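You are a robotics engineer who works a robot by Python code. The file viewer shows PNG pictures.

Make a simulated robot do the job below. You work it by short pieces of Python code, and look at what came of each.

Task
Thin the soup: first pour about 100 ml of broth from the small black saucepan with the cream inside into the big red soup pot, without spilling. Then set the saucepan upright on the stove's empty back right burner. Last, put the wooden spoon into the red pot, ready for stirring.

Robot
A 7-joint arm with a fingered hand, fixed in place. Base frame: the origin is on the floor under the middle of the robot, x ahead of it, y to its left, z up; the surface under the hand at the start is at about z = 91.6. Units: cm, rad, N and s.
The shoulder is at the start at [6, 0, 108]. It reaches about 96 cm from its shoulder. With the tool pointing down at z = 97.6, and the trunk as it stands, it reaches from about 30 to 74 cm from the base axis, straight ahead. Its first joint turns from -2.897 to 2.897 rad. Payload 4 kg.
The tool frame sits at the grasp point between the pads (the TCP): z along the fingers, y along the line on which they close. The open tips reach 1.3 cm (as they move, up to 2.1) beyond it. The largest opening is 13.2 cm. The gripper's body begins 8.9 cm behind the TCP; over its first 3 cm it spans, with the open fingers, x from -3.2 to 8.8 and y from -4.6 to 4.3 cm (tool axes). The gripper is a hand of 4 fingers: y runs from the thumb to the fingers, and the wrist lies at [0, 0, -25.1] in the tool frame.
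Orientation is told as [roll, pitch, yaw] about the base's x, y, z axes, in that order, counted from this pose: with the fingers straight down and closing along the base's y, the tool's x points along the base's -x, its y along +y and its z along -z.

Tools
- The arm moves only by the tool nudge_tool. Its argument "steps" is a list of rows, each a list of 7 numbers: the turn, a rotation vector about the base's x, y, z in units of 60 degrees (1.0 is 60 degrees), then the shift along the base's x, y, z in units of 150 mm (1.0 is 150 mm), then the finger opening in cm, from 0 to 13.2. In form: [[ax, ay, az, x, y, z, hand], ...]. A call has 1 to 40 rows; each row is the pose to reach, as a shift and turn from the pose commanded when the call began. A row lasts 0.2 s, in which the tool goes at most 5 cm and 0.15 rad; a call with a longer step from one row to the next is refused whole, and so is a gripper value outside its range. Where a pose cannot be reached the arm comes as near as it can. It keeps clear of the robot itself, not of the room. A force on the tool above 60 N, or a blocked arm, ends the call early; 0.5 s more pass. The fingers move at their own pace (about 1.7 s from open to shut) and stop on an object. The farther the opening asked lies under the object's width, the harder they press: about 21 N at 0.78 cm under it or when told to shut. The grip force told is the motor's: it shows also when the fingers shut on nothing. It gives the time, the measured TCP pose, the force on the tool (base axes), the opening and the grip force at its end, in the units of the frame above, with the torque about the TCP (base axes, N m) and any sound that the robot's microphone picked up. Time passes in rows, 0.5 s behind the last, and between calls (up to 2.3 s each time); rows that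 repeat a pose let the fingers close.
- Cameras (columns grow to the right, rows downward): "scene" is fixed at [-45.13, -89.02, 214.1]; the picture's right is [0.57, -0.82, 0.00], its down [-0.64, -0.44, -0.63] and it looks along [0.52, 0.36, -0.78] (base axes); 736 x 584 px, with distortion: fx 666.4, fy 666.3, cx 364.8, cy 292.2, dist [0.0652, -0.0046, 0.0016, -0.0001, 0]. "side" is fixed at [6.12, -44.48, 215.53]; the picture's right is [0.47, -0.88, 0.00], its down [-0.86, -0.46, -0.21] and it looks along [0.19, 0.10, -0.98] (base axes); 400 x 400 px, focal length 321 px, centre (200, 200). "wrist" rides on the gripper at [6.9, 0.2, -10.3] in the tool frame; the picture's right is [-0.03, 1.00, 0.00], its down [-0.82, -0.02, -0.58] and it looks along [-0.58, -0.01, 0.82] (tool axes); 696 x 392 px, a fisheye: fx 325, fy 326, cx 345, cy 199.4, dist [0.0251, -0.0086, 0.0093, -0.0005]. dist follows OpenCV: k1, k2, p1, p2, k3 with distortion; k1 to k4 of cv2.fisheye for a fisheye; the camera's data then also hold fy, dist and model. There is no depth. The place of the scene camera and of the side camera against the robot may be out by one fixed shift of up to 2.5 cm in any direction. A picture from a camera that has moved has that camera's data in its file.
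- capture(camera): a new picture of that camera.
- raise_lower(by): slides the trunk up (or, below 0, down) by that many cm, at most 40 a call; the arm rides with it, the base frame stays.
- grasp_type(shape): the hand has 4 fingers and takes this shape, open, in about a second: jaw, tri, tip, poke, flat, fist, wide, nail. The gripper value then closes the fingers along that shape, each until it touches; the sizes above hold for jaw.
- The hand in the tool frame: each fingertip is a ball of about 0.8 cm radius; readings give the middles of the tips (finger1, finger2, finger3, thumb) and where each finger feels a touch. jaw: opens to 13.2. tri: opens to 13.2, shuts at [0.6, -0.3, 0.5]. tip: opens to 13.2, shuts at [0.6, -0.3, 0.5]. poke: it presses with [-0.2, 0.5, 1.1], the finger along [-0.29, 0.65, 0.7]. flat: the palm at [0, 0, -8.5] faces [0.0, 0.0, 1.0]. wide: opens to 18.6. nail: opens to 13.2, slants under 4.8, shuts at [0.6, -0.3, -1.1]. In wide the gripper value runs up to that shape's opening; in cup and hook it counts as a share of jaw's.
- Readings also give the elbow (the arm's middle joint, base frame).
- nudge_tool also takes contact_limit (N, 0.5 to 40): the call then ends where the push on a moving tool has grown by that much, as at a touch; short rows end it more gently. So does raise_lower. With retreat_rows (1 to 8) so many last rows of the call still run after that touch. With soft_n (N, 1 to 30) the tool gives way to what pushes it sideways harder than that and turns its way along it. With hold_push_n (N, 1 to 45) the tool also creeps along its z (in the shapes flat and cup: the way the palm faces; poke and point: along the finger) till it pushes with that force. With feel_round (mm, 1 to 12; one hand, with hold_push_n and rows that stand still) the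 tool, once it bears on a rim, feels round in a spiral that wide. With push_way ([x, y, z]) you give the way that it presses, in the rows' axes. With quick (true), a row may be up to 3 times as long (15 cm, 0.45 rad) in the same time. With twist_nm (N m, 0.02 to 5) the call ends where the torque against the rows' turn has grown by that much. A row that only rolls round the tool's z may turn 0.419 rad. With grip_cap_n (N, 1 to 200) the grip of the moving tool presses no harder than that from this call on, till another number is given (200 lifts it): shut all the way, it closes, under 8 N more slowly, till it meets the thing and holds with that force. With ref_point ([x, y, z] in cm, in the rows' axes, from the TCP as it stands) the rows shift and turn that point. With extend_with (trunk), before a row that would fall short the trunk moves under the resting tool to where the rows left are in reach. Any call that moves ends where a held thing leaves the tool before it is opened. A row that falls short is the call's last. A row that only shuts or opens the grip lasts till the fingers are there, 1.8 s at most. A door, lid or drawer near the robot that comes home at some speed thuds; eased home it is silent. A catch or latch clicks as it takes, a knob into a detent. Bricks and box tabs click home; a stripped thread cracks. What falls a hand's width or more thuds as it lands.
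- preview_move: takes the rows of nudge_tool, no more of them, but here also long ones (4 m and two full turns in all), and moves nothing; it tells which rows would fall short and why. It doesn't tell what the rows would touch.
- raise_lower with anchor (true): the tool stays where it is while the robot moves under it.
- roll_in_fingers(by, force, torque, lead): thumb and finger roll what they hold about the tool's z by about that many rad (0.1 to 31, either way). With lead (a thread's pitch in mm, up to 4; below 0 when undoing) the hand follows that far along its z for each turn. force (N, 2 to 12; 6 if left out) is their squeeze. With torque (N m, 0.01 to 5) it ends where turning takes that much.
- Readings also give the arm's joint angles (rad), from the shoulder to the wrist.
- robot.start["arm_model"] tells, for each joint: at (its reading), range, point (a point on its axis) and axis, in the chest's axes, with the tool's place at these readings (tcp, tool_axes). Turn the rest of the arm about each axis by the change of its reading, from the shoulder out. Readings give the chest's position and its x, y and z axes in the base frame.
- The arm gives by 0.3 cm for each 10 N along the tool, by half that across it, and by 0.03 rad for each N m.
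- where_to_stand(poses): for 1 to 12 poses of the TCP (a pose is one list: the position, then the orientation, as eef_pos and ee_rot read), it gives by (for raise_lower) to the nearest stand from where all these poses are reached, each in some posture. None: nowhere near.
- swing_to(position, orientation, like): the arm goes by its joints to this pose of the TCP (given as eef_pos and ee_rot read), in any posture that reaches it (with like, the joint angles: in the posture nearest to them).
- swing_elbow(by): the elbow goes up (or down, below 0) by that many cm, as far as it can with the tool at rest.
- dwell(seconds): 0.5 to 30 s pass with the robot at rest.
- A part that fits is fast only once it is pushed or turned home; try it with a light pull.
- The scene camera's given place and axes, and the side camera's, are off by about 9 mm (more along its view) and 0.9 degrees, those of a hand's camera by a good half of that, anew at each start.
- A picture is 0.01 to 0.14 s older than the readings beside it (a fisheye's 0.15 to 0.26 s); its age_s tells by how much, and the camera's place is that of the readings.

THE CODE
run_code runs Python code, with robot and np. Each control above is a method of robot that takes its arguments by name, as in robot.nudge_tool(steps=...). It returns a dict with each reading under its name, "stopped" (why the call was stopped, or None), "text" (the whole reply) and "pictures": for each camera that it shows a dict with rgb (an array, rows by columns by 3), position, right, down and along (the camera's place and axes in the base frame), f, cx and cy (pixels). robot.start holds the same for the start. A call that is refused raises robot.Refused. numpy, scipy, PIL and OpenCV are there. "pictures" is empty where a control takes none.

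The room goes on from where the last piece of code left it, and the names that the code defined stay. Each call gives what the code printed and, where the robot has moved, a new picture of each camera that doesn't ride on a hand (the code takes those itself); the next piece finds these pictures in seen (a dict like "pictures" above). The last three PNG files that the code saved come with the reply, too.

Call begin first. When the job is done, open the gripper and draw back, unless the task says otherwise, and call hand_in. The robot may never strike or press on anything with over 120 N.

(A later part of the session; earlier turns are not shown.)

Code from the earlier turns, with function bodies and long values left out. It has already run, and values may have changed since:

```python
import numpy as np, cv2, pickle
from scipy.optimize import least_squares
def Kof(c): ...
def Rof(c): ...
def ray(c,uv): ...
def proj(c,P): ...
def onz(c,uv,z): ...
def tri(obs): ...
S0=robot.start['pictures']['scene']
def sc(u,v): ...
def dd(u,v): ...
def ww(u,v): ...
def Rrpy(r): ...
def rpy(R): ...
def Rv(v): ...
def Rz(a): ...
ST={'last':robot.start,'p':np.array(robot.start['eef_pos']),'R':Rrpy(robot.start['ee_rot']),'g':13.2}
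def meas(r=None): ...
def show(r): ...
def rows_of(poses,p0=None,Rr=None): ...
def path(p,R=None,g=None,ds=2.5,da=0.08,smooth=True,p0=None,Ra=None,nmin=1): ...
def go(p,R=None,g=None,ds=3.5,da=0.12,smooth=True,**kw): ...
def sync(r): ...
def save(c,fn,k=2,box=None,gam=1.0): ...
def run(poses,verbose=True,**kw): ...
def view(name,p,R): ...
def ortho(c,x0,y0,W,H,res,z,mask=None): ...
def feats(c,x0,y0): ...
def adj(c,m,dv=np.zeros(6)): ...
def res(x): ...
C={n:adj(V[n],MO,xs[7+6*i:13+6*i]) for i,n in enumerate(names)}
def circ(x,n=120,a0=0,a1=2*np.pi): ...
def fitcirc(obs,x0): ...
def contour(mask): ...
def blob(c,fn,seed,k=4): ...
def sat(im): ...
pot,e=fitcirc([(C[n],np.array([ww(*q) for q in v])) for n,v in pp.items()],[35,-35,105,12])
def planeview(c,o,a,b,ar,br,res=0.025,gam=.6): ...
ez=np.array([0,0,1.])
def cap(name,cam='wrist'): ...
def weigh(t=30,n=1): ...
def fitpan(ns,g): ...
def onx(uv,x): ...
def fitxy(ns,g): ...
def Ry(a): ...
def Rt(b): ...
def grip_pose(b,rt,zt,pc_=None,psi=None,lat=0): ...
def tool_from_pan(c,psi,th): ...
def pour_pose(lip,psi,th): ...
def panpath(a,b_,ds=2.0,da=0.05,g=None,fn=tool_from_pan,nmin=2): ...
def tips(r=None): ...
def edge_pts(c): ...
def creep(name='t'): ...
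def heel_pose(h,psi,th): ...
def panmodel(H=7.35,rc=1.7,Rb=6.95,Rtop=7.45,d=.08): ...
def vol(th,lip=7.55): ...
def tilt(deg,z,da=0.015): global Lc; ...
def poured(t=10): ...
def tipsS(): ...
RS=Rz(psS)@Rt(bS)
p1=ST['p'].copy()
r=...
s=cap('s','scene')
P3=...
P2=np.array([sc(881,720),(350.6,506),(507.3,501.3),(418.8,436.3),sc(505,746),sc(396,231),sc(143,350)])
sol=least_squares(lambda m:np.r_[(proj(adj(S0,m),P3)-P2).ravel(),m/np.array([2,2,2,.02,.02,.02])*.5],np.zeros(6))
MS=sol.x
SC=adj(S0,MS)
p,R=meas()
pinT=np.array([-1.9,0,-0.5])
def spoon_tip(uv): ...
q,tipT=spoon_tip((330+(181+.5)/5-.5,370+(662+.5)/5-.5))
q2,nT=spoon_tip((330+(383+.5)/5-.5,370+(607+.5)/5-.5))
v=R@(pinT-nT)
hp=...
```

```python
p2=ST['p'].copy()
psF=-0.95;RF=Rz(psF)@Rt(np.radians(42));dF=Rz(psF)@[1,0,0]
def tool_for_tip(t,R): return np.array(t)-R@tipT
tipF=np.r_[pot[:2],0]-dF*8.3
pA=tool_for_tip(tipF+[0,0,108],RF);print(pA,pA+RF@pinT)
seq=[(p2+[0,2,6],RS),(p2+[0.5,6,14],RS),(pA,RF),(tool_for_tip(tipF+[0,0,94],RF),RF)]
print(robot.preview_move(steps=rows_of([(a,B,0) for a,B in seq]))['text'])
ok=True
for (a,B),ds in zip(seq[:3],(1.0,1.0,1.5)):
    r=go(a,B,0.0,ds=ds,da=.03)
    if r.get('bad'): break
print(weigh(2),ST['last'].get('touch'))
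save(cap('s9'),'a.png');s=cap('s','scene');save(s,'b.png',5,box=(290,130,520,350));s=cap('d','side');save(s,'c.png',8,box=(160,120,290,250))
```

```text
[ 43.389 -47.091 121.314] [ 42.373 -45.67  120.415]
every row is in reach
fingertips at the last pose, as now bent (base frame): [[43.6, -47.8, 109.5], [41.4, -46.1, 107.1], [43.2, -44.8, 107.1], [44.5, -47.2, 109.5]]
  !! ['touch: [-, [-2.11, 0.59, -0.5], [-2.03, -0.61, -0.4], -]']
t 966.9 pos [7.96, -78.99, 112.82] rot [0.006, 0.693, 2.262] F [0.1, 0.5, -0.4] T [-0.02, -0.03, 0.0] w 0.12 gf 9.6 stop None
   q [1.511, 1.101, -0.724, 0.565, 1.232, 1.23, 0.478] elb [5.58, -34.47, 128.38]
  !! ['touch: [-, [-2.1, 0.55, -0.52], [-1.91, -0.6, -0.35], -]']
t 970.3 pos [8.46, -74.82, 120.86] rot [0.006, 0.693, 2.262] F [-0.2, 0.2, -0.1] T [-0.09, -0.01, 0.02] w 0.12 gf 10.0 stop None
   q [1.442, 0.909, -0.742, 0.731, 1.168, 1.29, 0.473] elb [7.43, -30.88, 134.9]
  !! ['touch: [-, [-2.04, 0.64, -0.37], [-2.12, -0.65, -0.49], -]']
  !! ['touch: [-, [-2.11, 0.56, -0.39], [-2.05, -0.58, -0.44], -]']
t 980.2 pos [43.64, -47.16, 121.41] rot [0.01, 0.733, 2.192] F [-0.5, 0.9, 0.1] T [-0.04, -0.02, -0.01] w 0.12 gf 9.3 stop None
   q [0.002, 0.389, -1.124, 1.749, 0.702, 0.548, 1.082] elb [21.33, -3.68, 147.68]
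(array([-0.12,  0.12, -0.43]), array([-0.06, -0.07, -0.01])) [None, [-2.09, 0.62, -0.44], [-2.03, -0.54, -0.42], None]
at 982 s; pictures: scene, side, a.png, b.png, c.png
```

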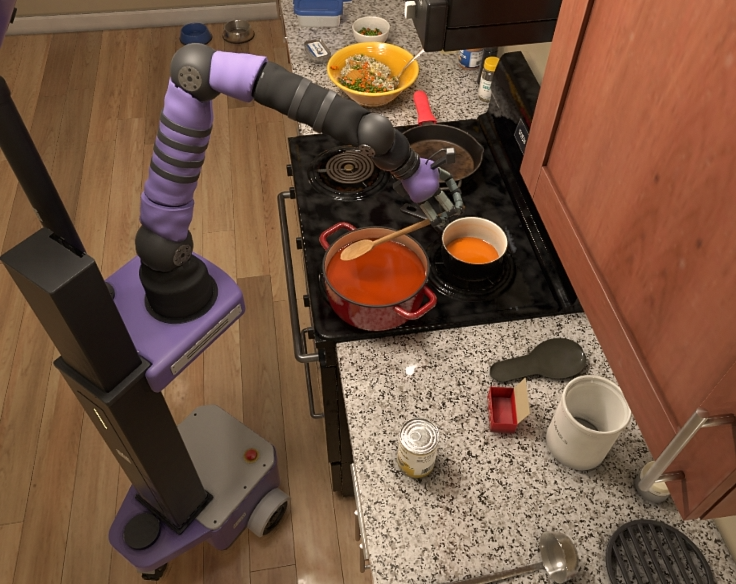

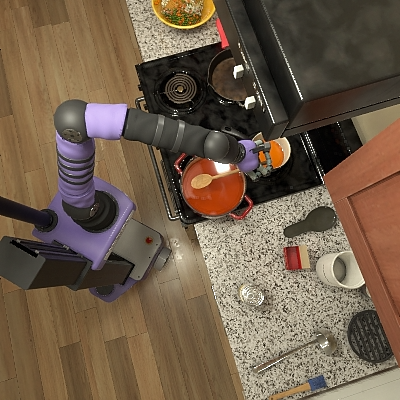

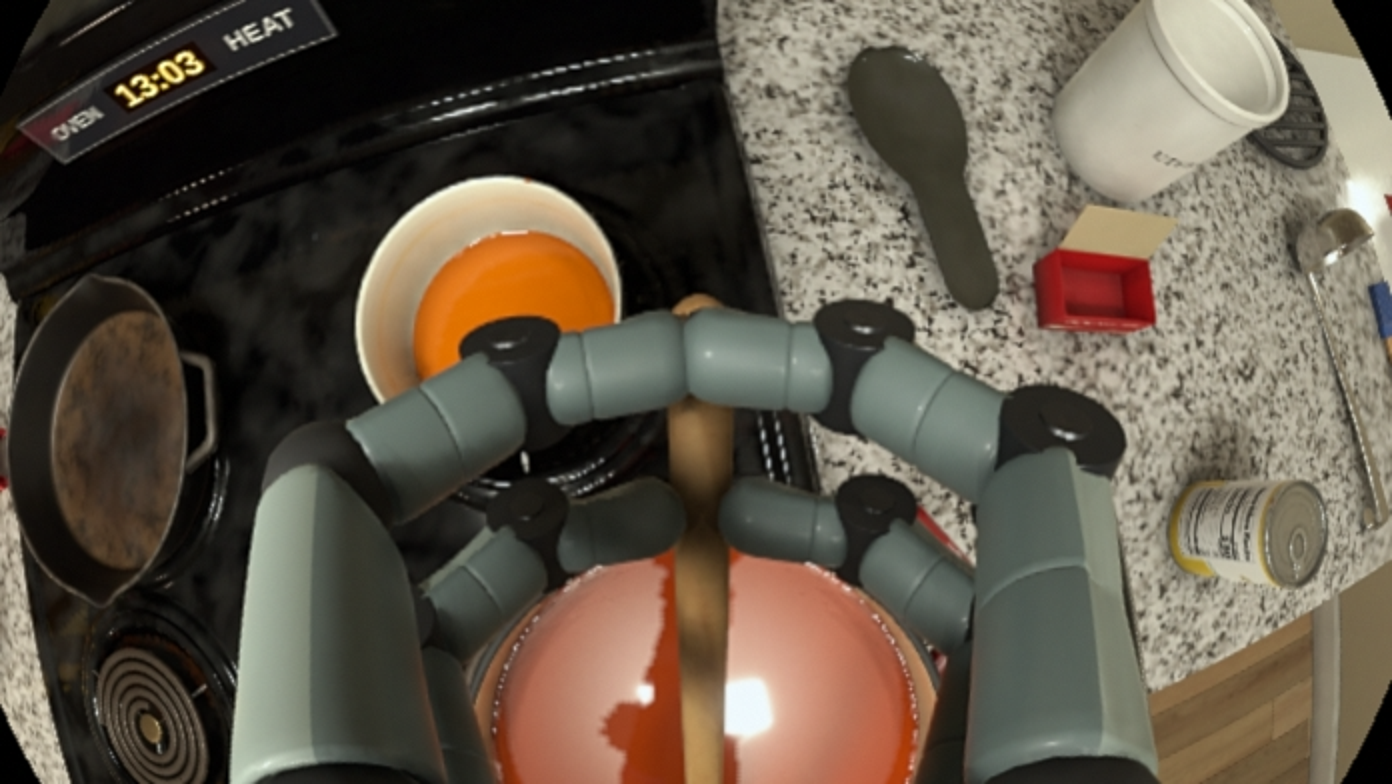

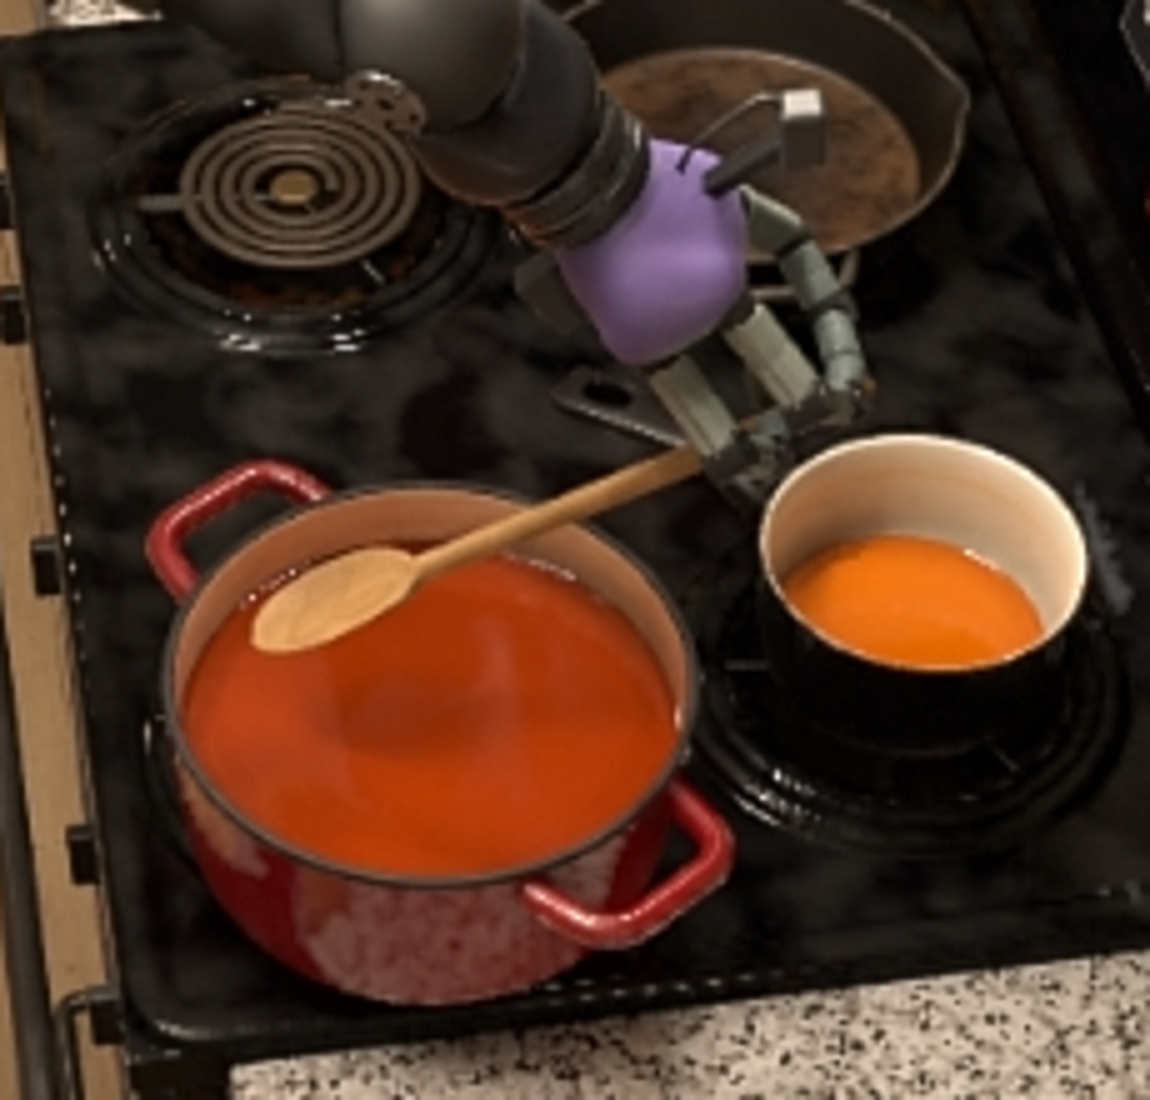

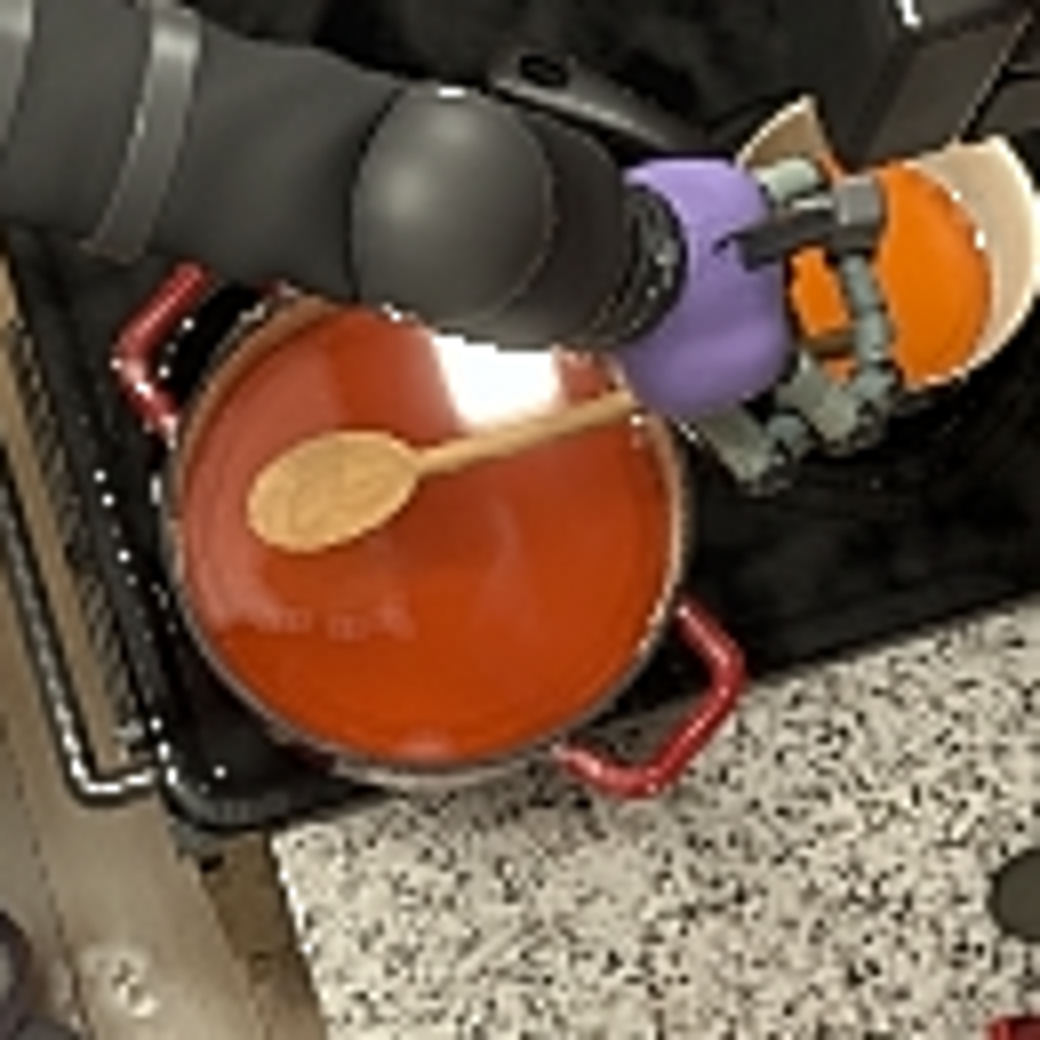

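```python
q,tT=spoon_tip((290+(252+.5)/5-.5,130+(640+.5)/5-.5));print(q,tT,np.linalg.norm(tT-pinT),(q[:2]-pot[:2])@dF[:2])
def gap():
    p,R=meas();a=p+R@pinT;t=p+R@tT;ra=(a[:2]-pot[:2])@dF[:2];rt=(t[:2]-pot[:2])@dF[:2]
    sl=np.arctan2(a[2]-t[2],ra-rt);za=a[2]-(ra-11.65)*np.tan(sl)
    return 'pinch r %.2f z %.2f, tip r %.2f z %.2f, gap over rim %.2f'%(ra,a[2],rt,t[2],za-.61/np.cos(sl)-104.6)
print(gap())
r=go(tool_for_tip(tipF+[0,0,103],RF),RF,0.0,ds=1.0)
r=go(tool_for_tip(tipF+[0,0,96],RF),RF,0.0,ds=.5,contact_limit=2.5)
print(weigh(4),ST['last'].get('touch'));print(gap())
save(cap('s10'),'a.png');s=cap('s','scene');save(s,'b.png',5,box=(290,130,520,350))
```

```text
[ 29.936 -27.958 106.676] [-27.39   -0.     -4.901] 25.86745689154397 -7.995309258924045
pinch r 13.89 z 120.46, tip r -8.00 z 106.68, gap over rim 13.73
  !! ['touch: [-, [-2.08, 0.55, -0.43], [-2.12, -0.58, -0.4], -]']
t 984.3 pos [43.7, -47.19, 116.57] rot [0.008, 0.733, 2.192] F [-0.1, 0.2, -0.5] T [-0.02, 0.0, 0.0] w 0.12 gf 10.4 stop None
   q [0.098, 0.405, -0.983, 1.843, 0.815, 0.415, 0.962] elb [22.1, -4.93, 147.15]
  !! ['touch: [-, [-2.13, 0.57, -0.38], [-2.11, -0.61, -0.32], -]']
t 989.2 pos [43.48, -47.21, 109.56] rot [0.009, 0.729, 2.192] F [0.1, -0.5, -0.1] T [-0.02, -0.02, 0.0] w 0.12 gf 9.8 stop None
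   q [0.344, 0.426, -0.661, 1.944, 1.063, 0.215, 0.682] elb [22.19, -8.04, 146.65]
(array([-0.17,  0.09, -0.22]), array([-0.03, -0.05, -0.03])) [None, [-2.11, 0.56, -0.44], [-2.18, -0.62, -0.32], None]
pinch r 13.81 z 108.65, tip r -8.14 z 94.95, gap over rim 1.98
at 993 s; pictures: scene, side, a.png, b.png
```

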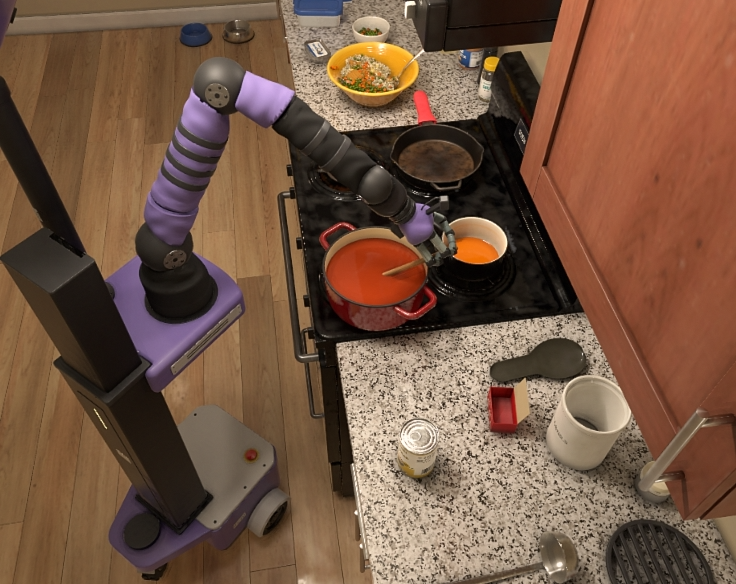

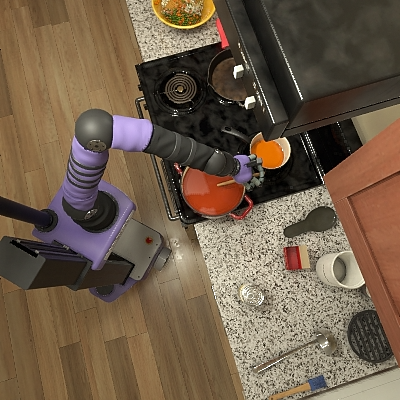

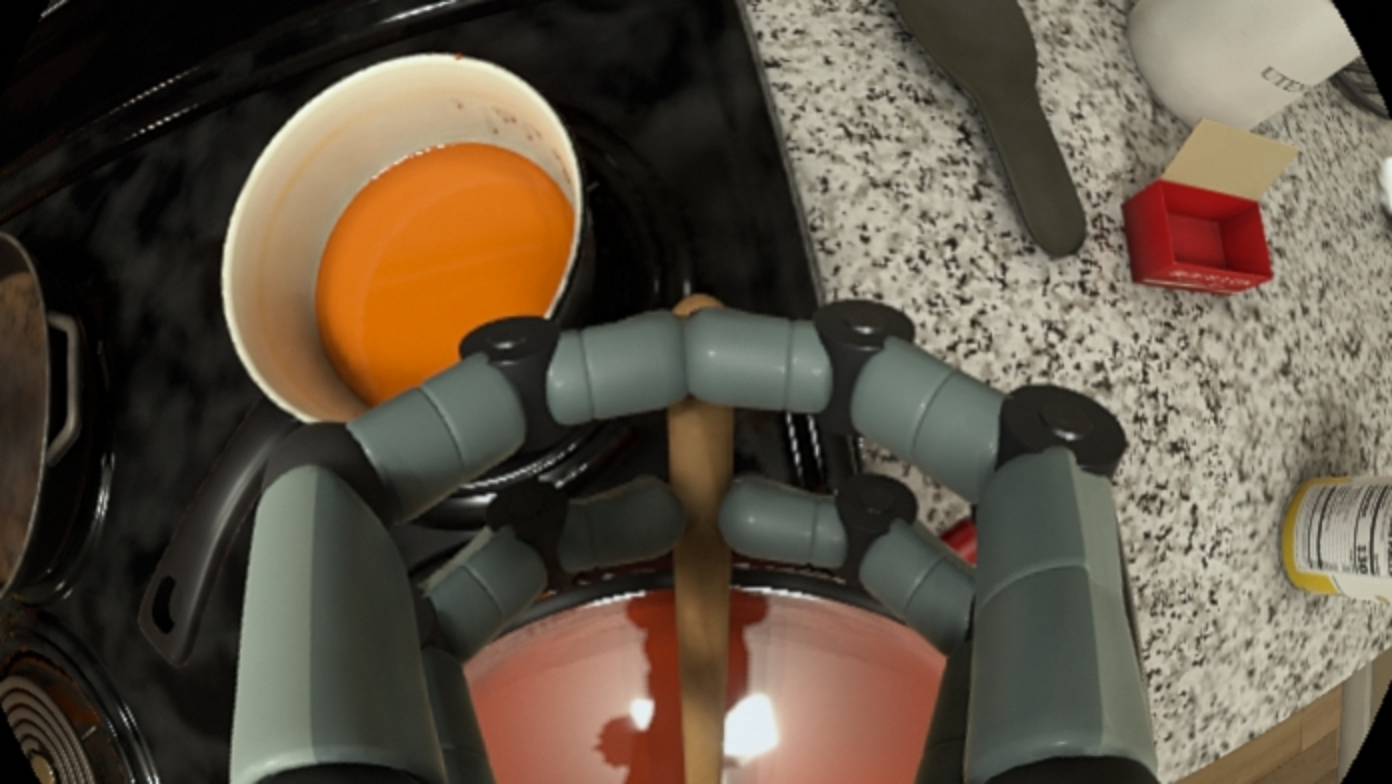

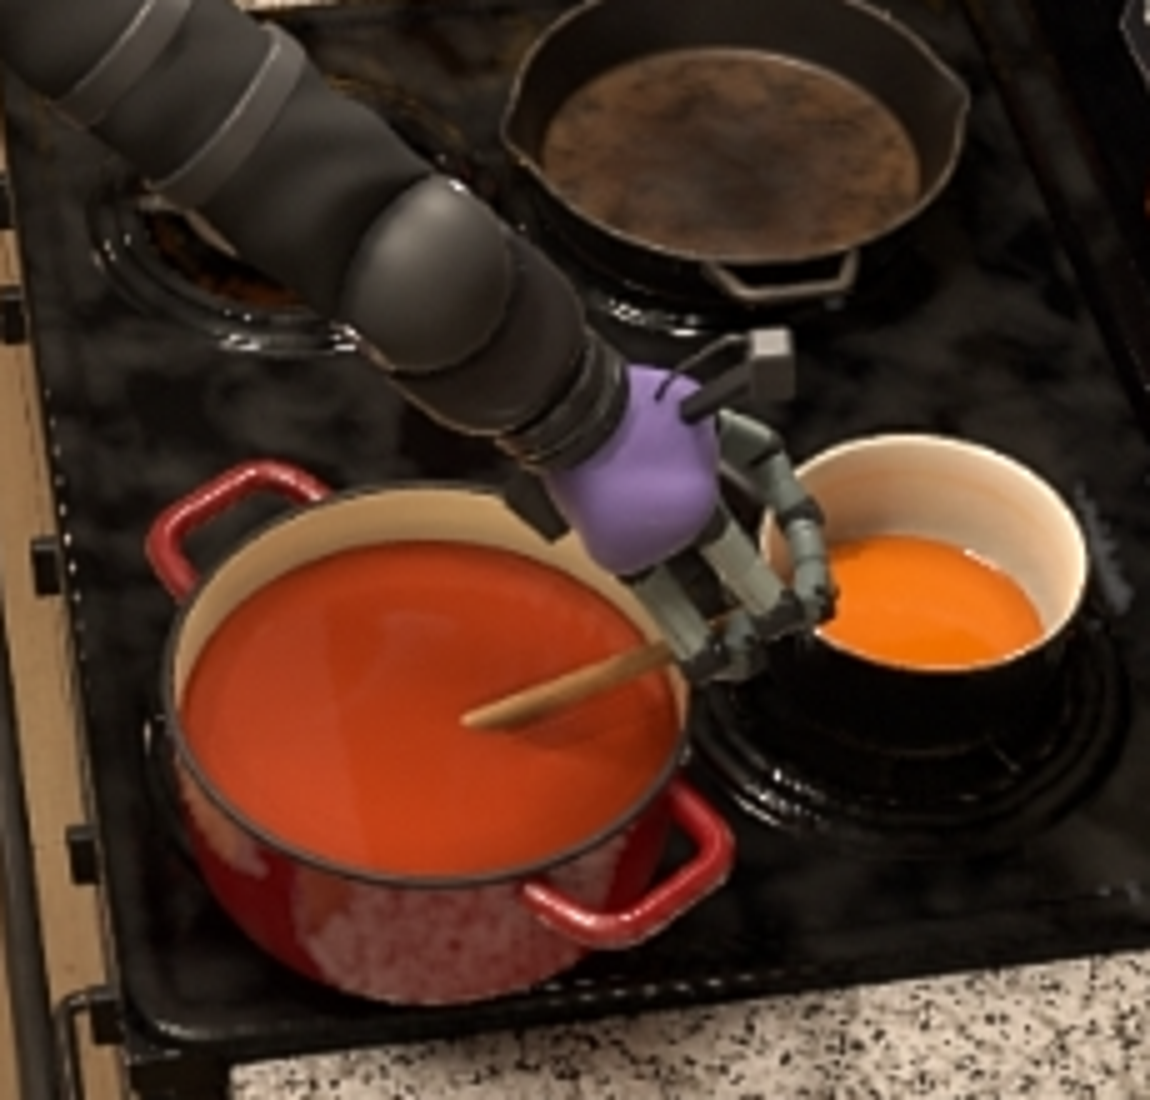

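```python
p3=ST['p'].copy()
for dz in (.5,1.0,1.3,1.6,1.85,2.05,2.25,2.45):
    r=run([(p3-[0,0,dz],RF,0.0)],verbose=False)
    if r.get('bad'): break
    F,T=weigh(2);print(dz,F,T,ST['last'].get('touch'),gap())
    if F[2]>0.7: break
save(cap('s11'),'a.png');s=cap('s','scene');save(s,'b.png',5,box=(290,130,520,350))
```

```text
!! ['touch: [-, [-2.05, 0.57, -0.38], [-2.14, -0.58, -0.46], -]']
0.5 [ 0.02 -0.15 -0.12] [-0.01  0.01 -0.01] [None, [-2.12, 0.61, -0.36], [-2.13, -0.63, -0.4], None] pinch r 13.71 z 108.04, tip r -8.24 z 94.34, gap over rim 1.43
  !! ['touch: [-, [-2.15, 0.68, -0.44], [-2.16, -0.55, -0.39], -]']
1.0 [-0.09  0.03 -0.22] [0.   0.01 0.  ] [None, [-2.13, 0.58, -0.35], [-2.06, -0.56, -0.42], None] pinch r 13.62 z 107.63, tip r -8.33 z 93.93, gap over rim 1.08
  !! ['touch: [-, [-2.16, 0.61, -0.49], [-2.0, -0.68, -0.44], -]']
1.3 [ 0.12 -0.02 -0.01] [ 0.    0.03 -0.01] [None, [-2.15, 0.63, -0.46], [-2.01, -0.61, -0.4], None] pinch r 13.69 z 107.39, tip r -8.26 z 93.69, gap over rim 0.80
  !! ['touch: [-, [-1.86, 0.62, -0.42], [-1.95, -0.63, -0.36], -]']
1.6 [-0.47  0.22  0.17] [-0.01  0.04 -0.01] [None, [-1.83, 0.58, -0.37], [-1.96, -0.54, -0.41], None] pinch r 13.93 z 107.00, tip r -7.97 z 93.24, gap over rim 0.25
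  !! ['touch: [-, [-1.83, 0.69, -0.5], [-1.87, -0.58, -0.41], -]']
1.85 [-0.32  0.29  0.3 ] [-0.01  0.05  0.02] [None, [-1.91, 0.62, -0.45], [-1.93, -0.6, -0.42], None] pinch r 13.66 z 106.68, tip r -8.25 z 92.94, gap over rim 0.10
  !! ['touch: [-, [-1.96, 0.65, -0.57], [-1.96, -0.55, -0.38], -]']
2.05 [ 0.06 -0.05  1.13] [ 0.06  0.02 -0.04] [None, [-1.89, 0.66, -0.44], [-1.93, -0.67, -0.41], None] pinch r 13.75 z 106.46, tip r -8.18 z 92.74, gap over rim -0.18
at 1009 s; pictures: scene, side, a.png, b.png
```

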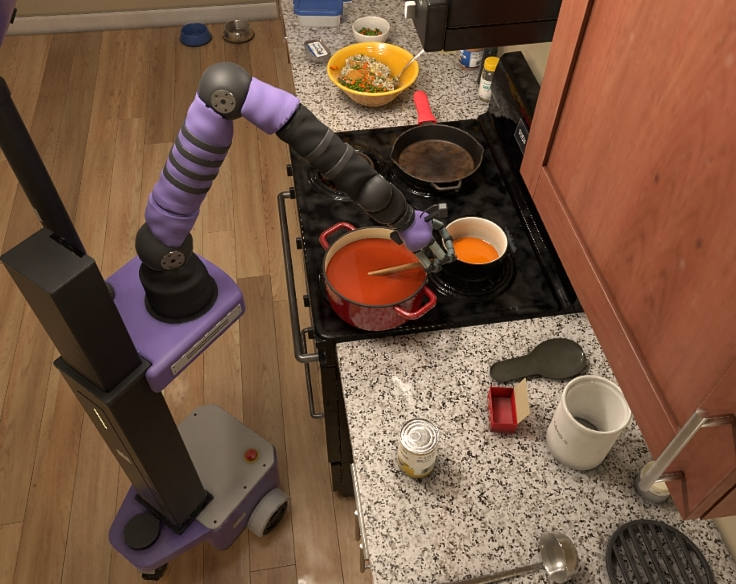

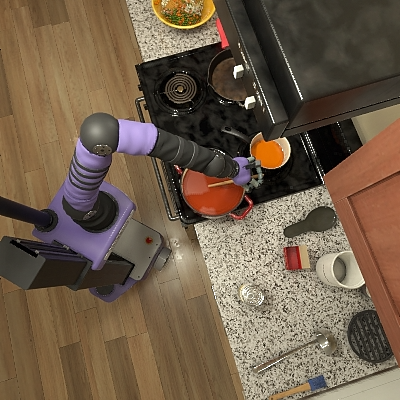

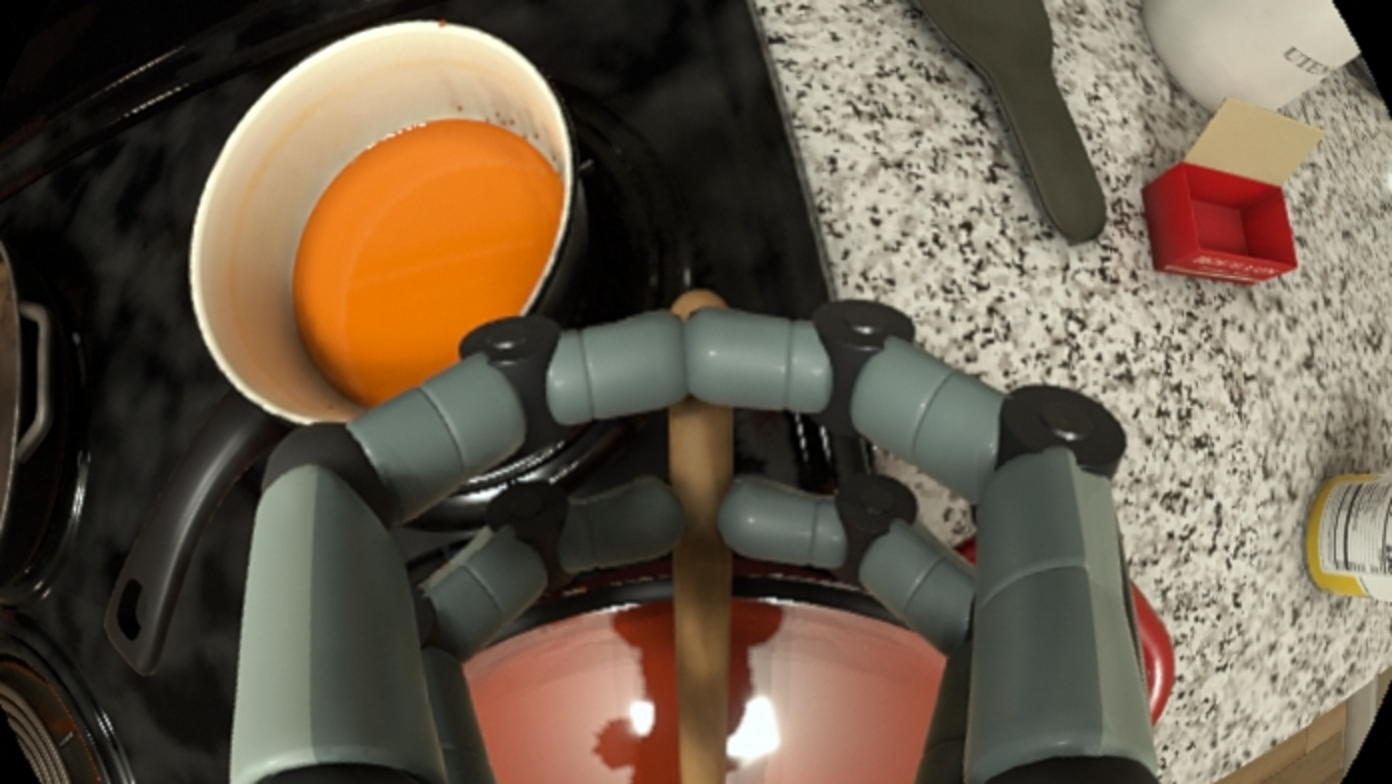

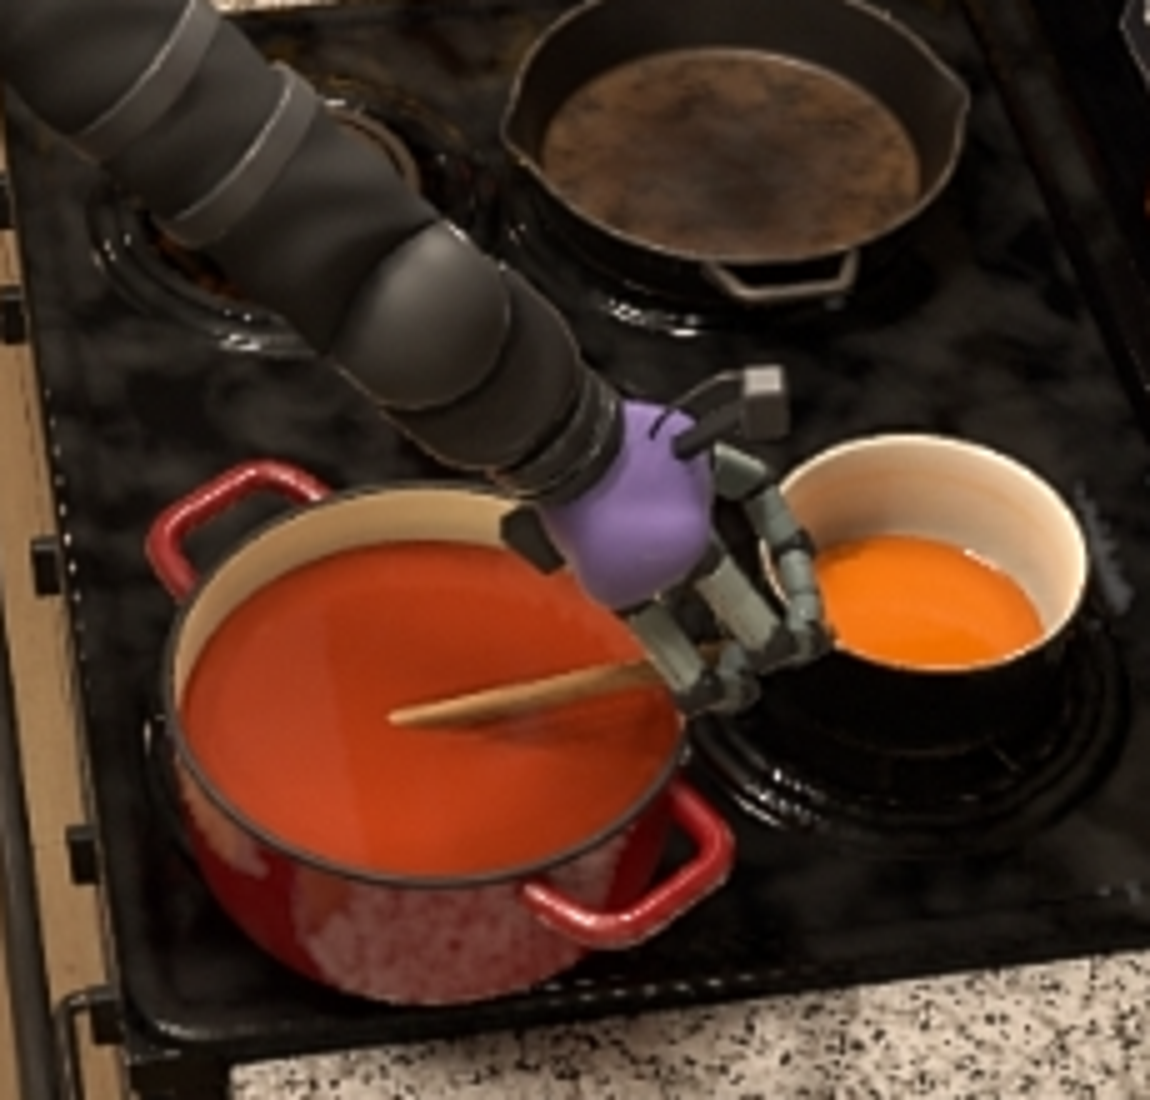

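```python
def entry(uv):
    q=onz(SC,uv,101.65);return q,(q[:2]-pot[:2])@dF[:2],(q[:2]-pot[:2])@(Rz(psF)@[0,1,0])[:2]
print(entry((290+463/5-.4,130+721/5-.4)),entry((290+390/5-.4,130+718/5-.4)))
p,R=meas();a=p+R@pinT;q,rq,_=entry((290+390/5-.4,130+718/5-.4));ra=(a[:2]-pot[:2])@dF[:2]
sl=np.arctan2(a[2]+.65-101.65,ra-rq);print('slope',np.degrees(sl),'tip r',ra-25.4*np.cos(sl),'z',a[2]-25.4*np.sin(sl))
o2=np.r_[pot[:2],0]
c=C['w10'];v=o2-c['position'];v[2]=0;v/=np.linalg.norm(v)
save(planeview(c,o2,np.cross(v,ez),ez,(-17,17),(90,108),gam=.6,res=.03),'a.png',1)
c=C['w4'];v=o2-c['position'];v[2]=0;v/=np.linalg.norm(v)
save(planeview(c,o2,np.cross(v,ez),ez,(-17,17),(86,110),gam=.6,res=.03),'b.png',1)
```

```text
(array([ 35.179, -35.797, 101.65 ]), np.float64(1.4317301112061145), np.float64(-0.10824399973185694)) (array([ 33.376, -33.02 , 101.65 ]), np.float64(-1.8763726539966599), np.float64(0.040250615462771054))
slope 19.241453227557574 tip r -10.22778301012505 z 98.08495456803172
at 1009 s; pictures: a.png, b.png
```

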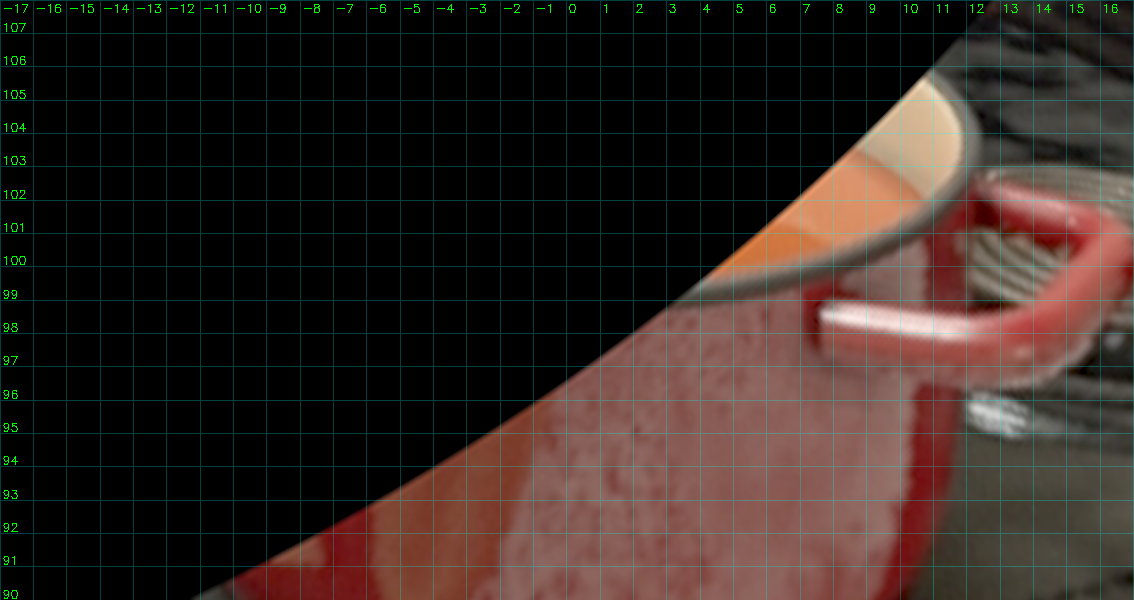

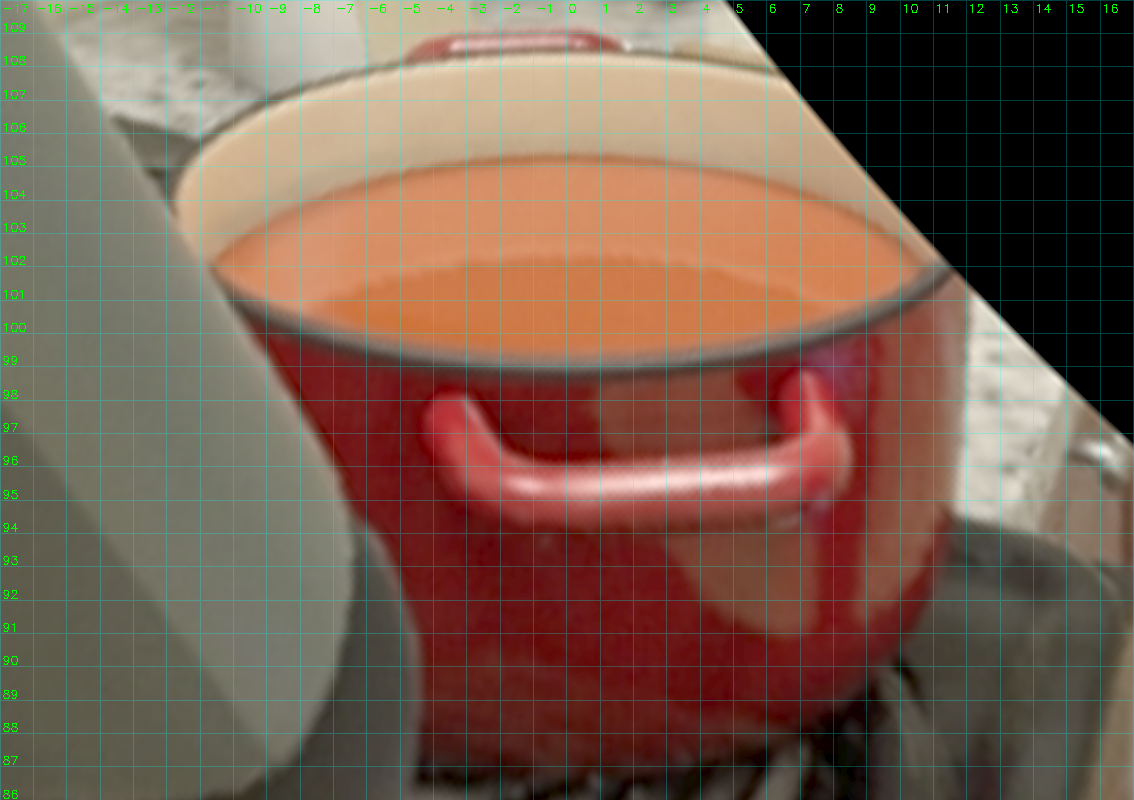

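```python
p4=p3-[0,0,1.75]
r=run([(p4,RF,0.0)]*2,verbose=False);print(weigh(2))
r=run([(p4,RF,4.0)]*4);print(weigh(3),ST['last'].get('touch'),ST['last']['fingertips'])
save(cap('s12'),'a.png');s=cap('s','scene');save(s,'b.png',5,box=(290,130,520,350))
```

```text
!! ['touch: [-, [-1.86, 0.59, -0.51], [-1.96, -0.58, -0.36], -]']
(array([ 0.05,  0.14, -0.41]), array([-0.01,  0.02,  0.02]))
  !! ['mean force: [-0.08, 0.17, 0.02]']
t 1013.6 pos [43.46, -47.17, 107.68] rot [0.008, 0.731, 2.192] F [-0.8, 0.3, 0.0] T [0.0, -0.03, -0.03] w 3.92 gf 0.2 stop None
   q [0.422, 0.436, -0.56, 1.965, 1.201, 0.164, 0.534] elb [22.01, -9.19, 146.17]
(array([-0.19, -0.1 ,  0.01]), array([-0.01, -0.01, -0.01])) None [[1.82, 2.64, -0.97], [-1.78, 2.8, -1.08], [-1.74, -2.77, -1.08], [1.94, -2.77, -1.1]]
at 1017 s; pictures: scene, side, a.png, b.png
```

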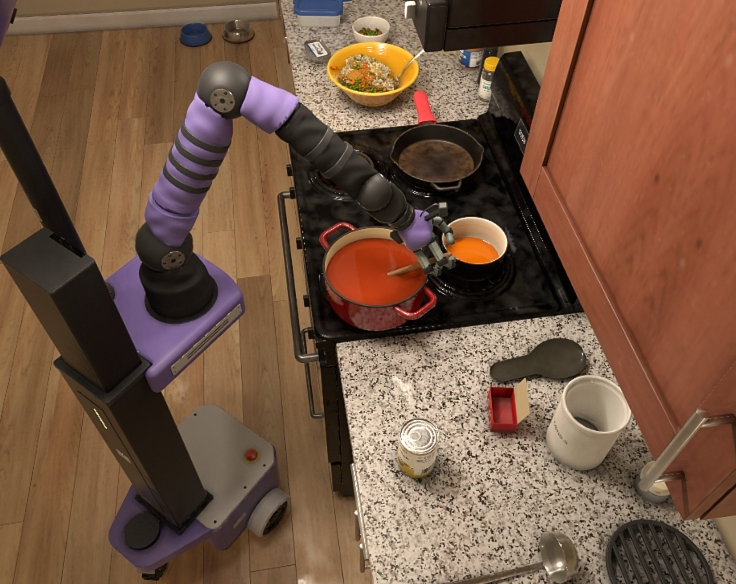

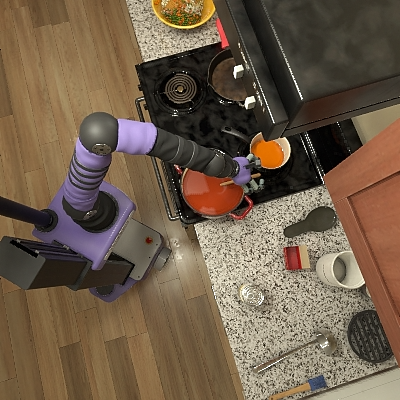

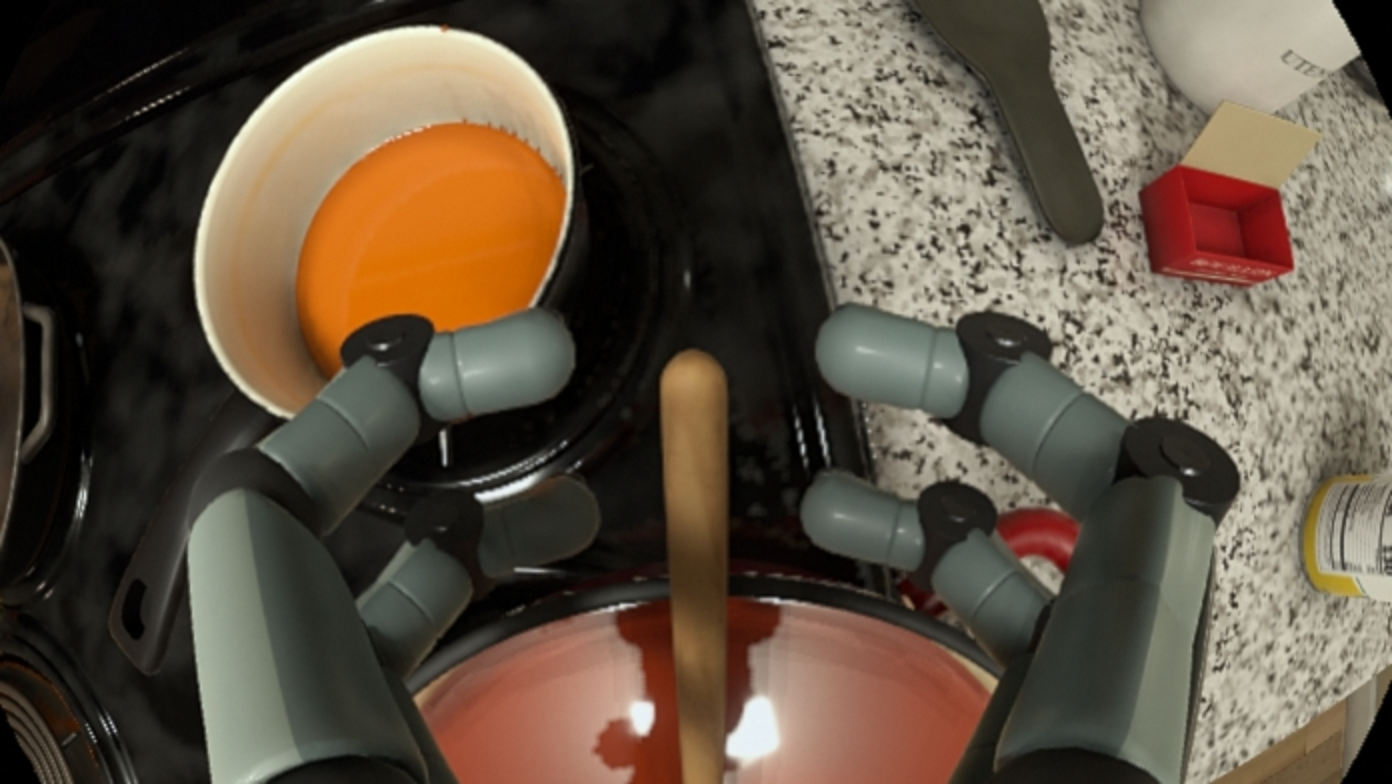

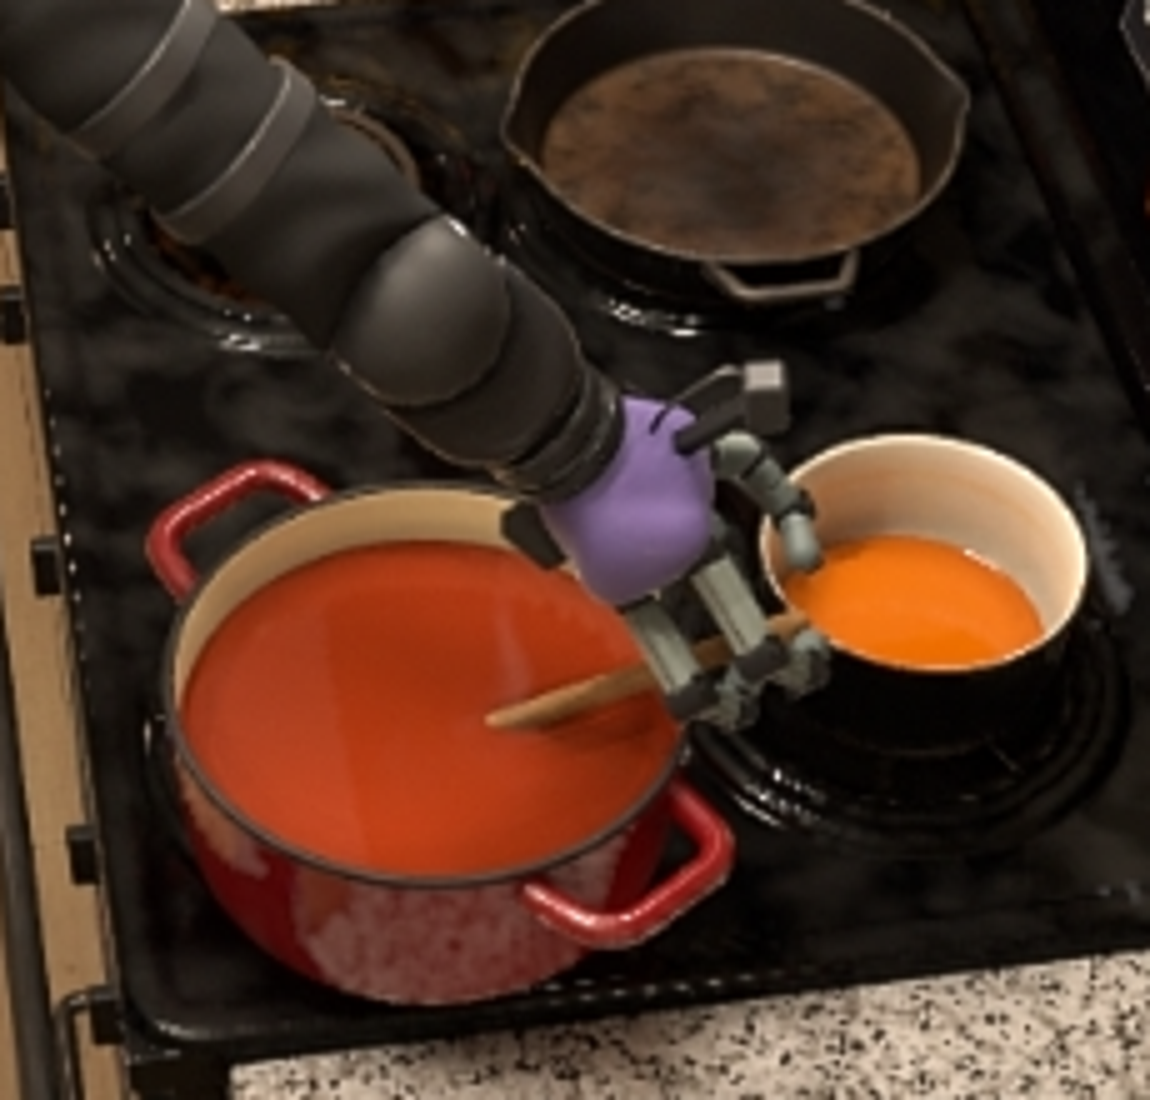

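```python
r=go(p4+[0,0,4],RF,4.0,ds=.8,contact_limit=2.5)
r=go(p4+[-2,3,16],RF,4.0,ds=2)
r=go([34,-28,128],Rz(-0.9)@Rt(0.3),13.2,grip_cap_n=200)
robot.dwell(seconds=1);save(cap('f1'),'a.png',gam=.75)
r=go([42,-2,130],Rz(-0.5)@Rt(0.3),13.2)
ST['last']=robot.dwell(seconds=10)
s=cap('s','scene');d=cap('d','side')
im=np.hstack([S0['rgb'][0:584,260:736],s['rgb'][0:584,260:736]]);save(im,'b.png',1.7)
save(s,'c.png',4,box=(280,110,590,360),gam=.7)
```

```text
t 1019.0 pos [43.54, -47.21, 111.77] rot [0.008, 0.731, 2.192] F [-0.4, -0.5, -1.2] T [-0.02, -0.02, -0.01] w 3.92 gf 0.1 stop None
   q [0.223, 0.426, -0.817, 1.915, 0.99, 0.298, 0.778] elb [22.44, -6.85, 146.46]
t 1021.4 pos [41.62, -44.18, 123.75] rot [0.008, 0.731, 2.192] F [-0.1, -0.4, -0.3] T [0.02, 0.02, 0.02] w 3.92 gf 0.0 stop None
   q [-0.234, 0.298, -1.323, 1.817, 0.569, 0.559, 1.176] elb [18.53, -0.48, 149.12]
t 1023.6 pos [34.17, -27.96, 128.11] rot [0.006, 0.299, 2.246] F [-1.0, -0.9, -0.5] T [-0.03, -0.04, 0.0] w 13.21 gf 0.1 stop None
   q [-0.962, 0.37, -2.086, 1.775, 0.394, 1.265, 1.299] elb [15.09, 7.66, 149.05]
t 1027.7 pos [42.11, -1.98, 130.11] rot [0.009, 0.296, 2.638] F [0.1, -0.4, -0.5] T [0.04, 0.02, 0.01] w 13.21 gf 0.1 stop None
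   q [-1.438, 0.717, -2.218, 1.775, 0.641, 1.522, 1.311] elb [11.64, 21.8, 143.49]
at 1038 s; pictures: scene, side, a.png, b.png, c.png
```

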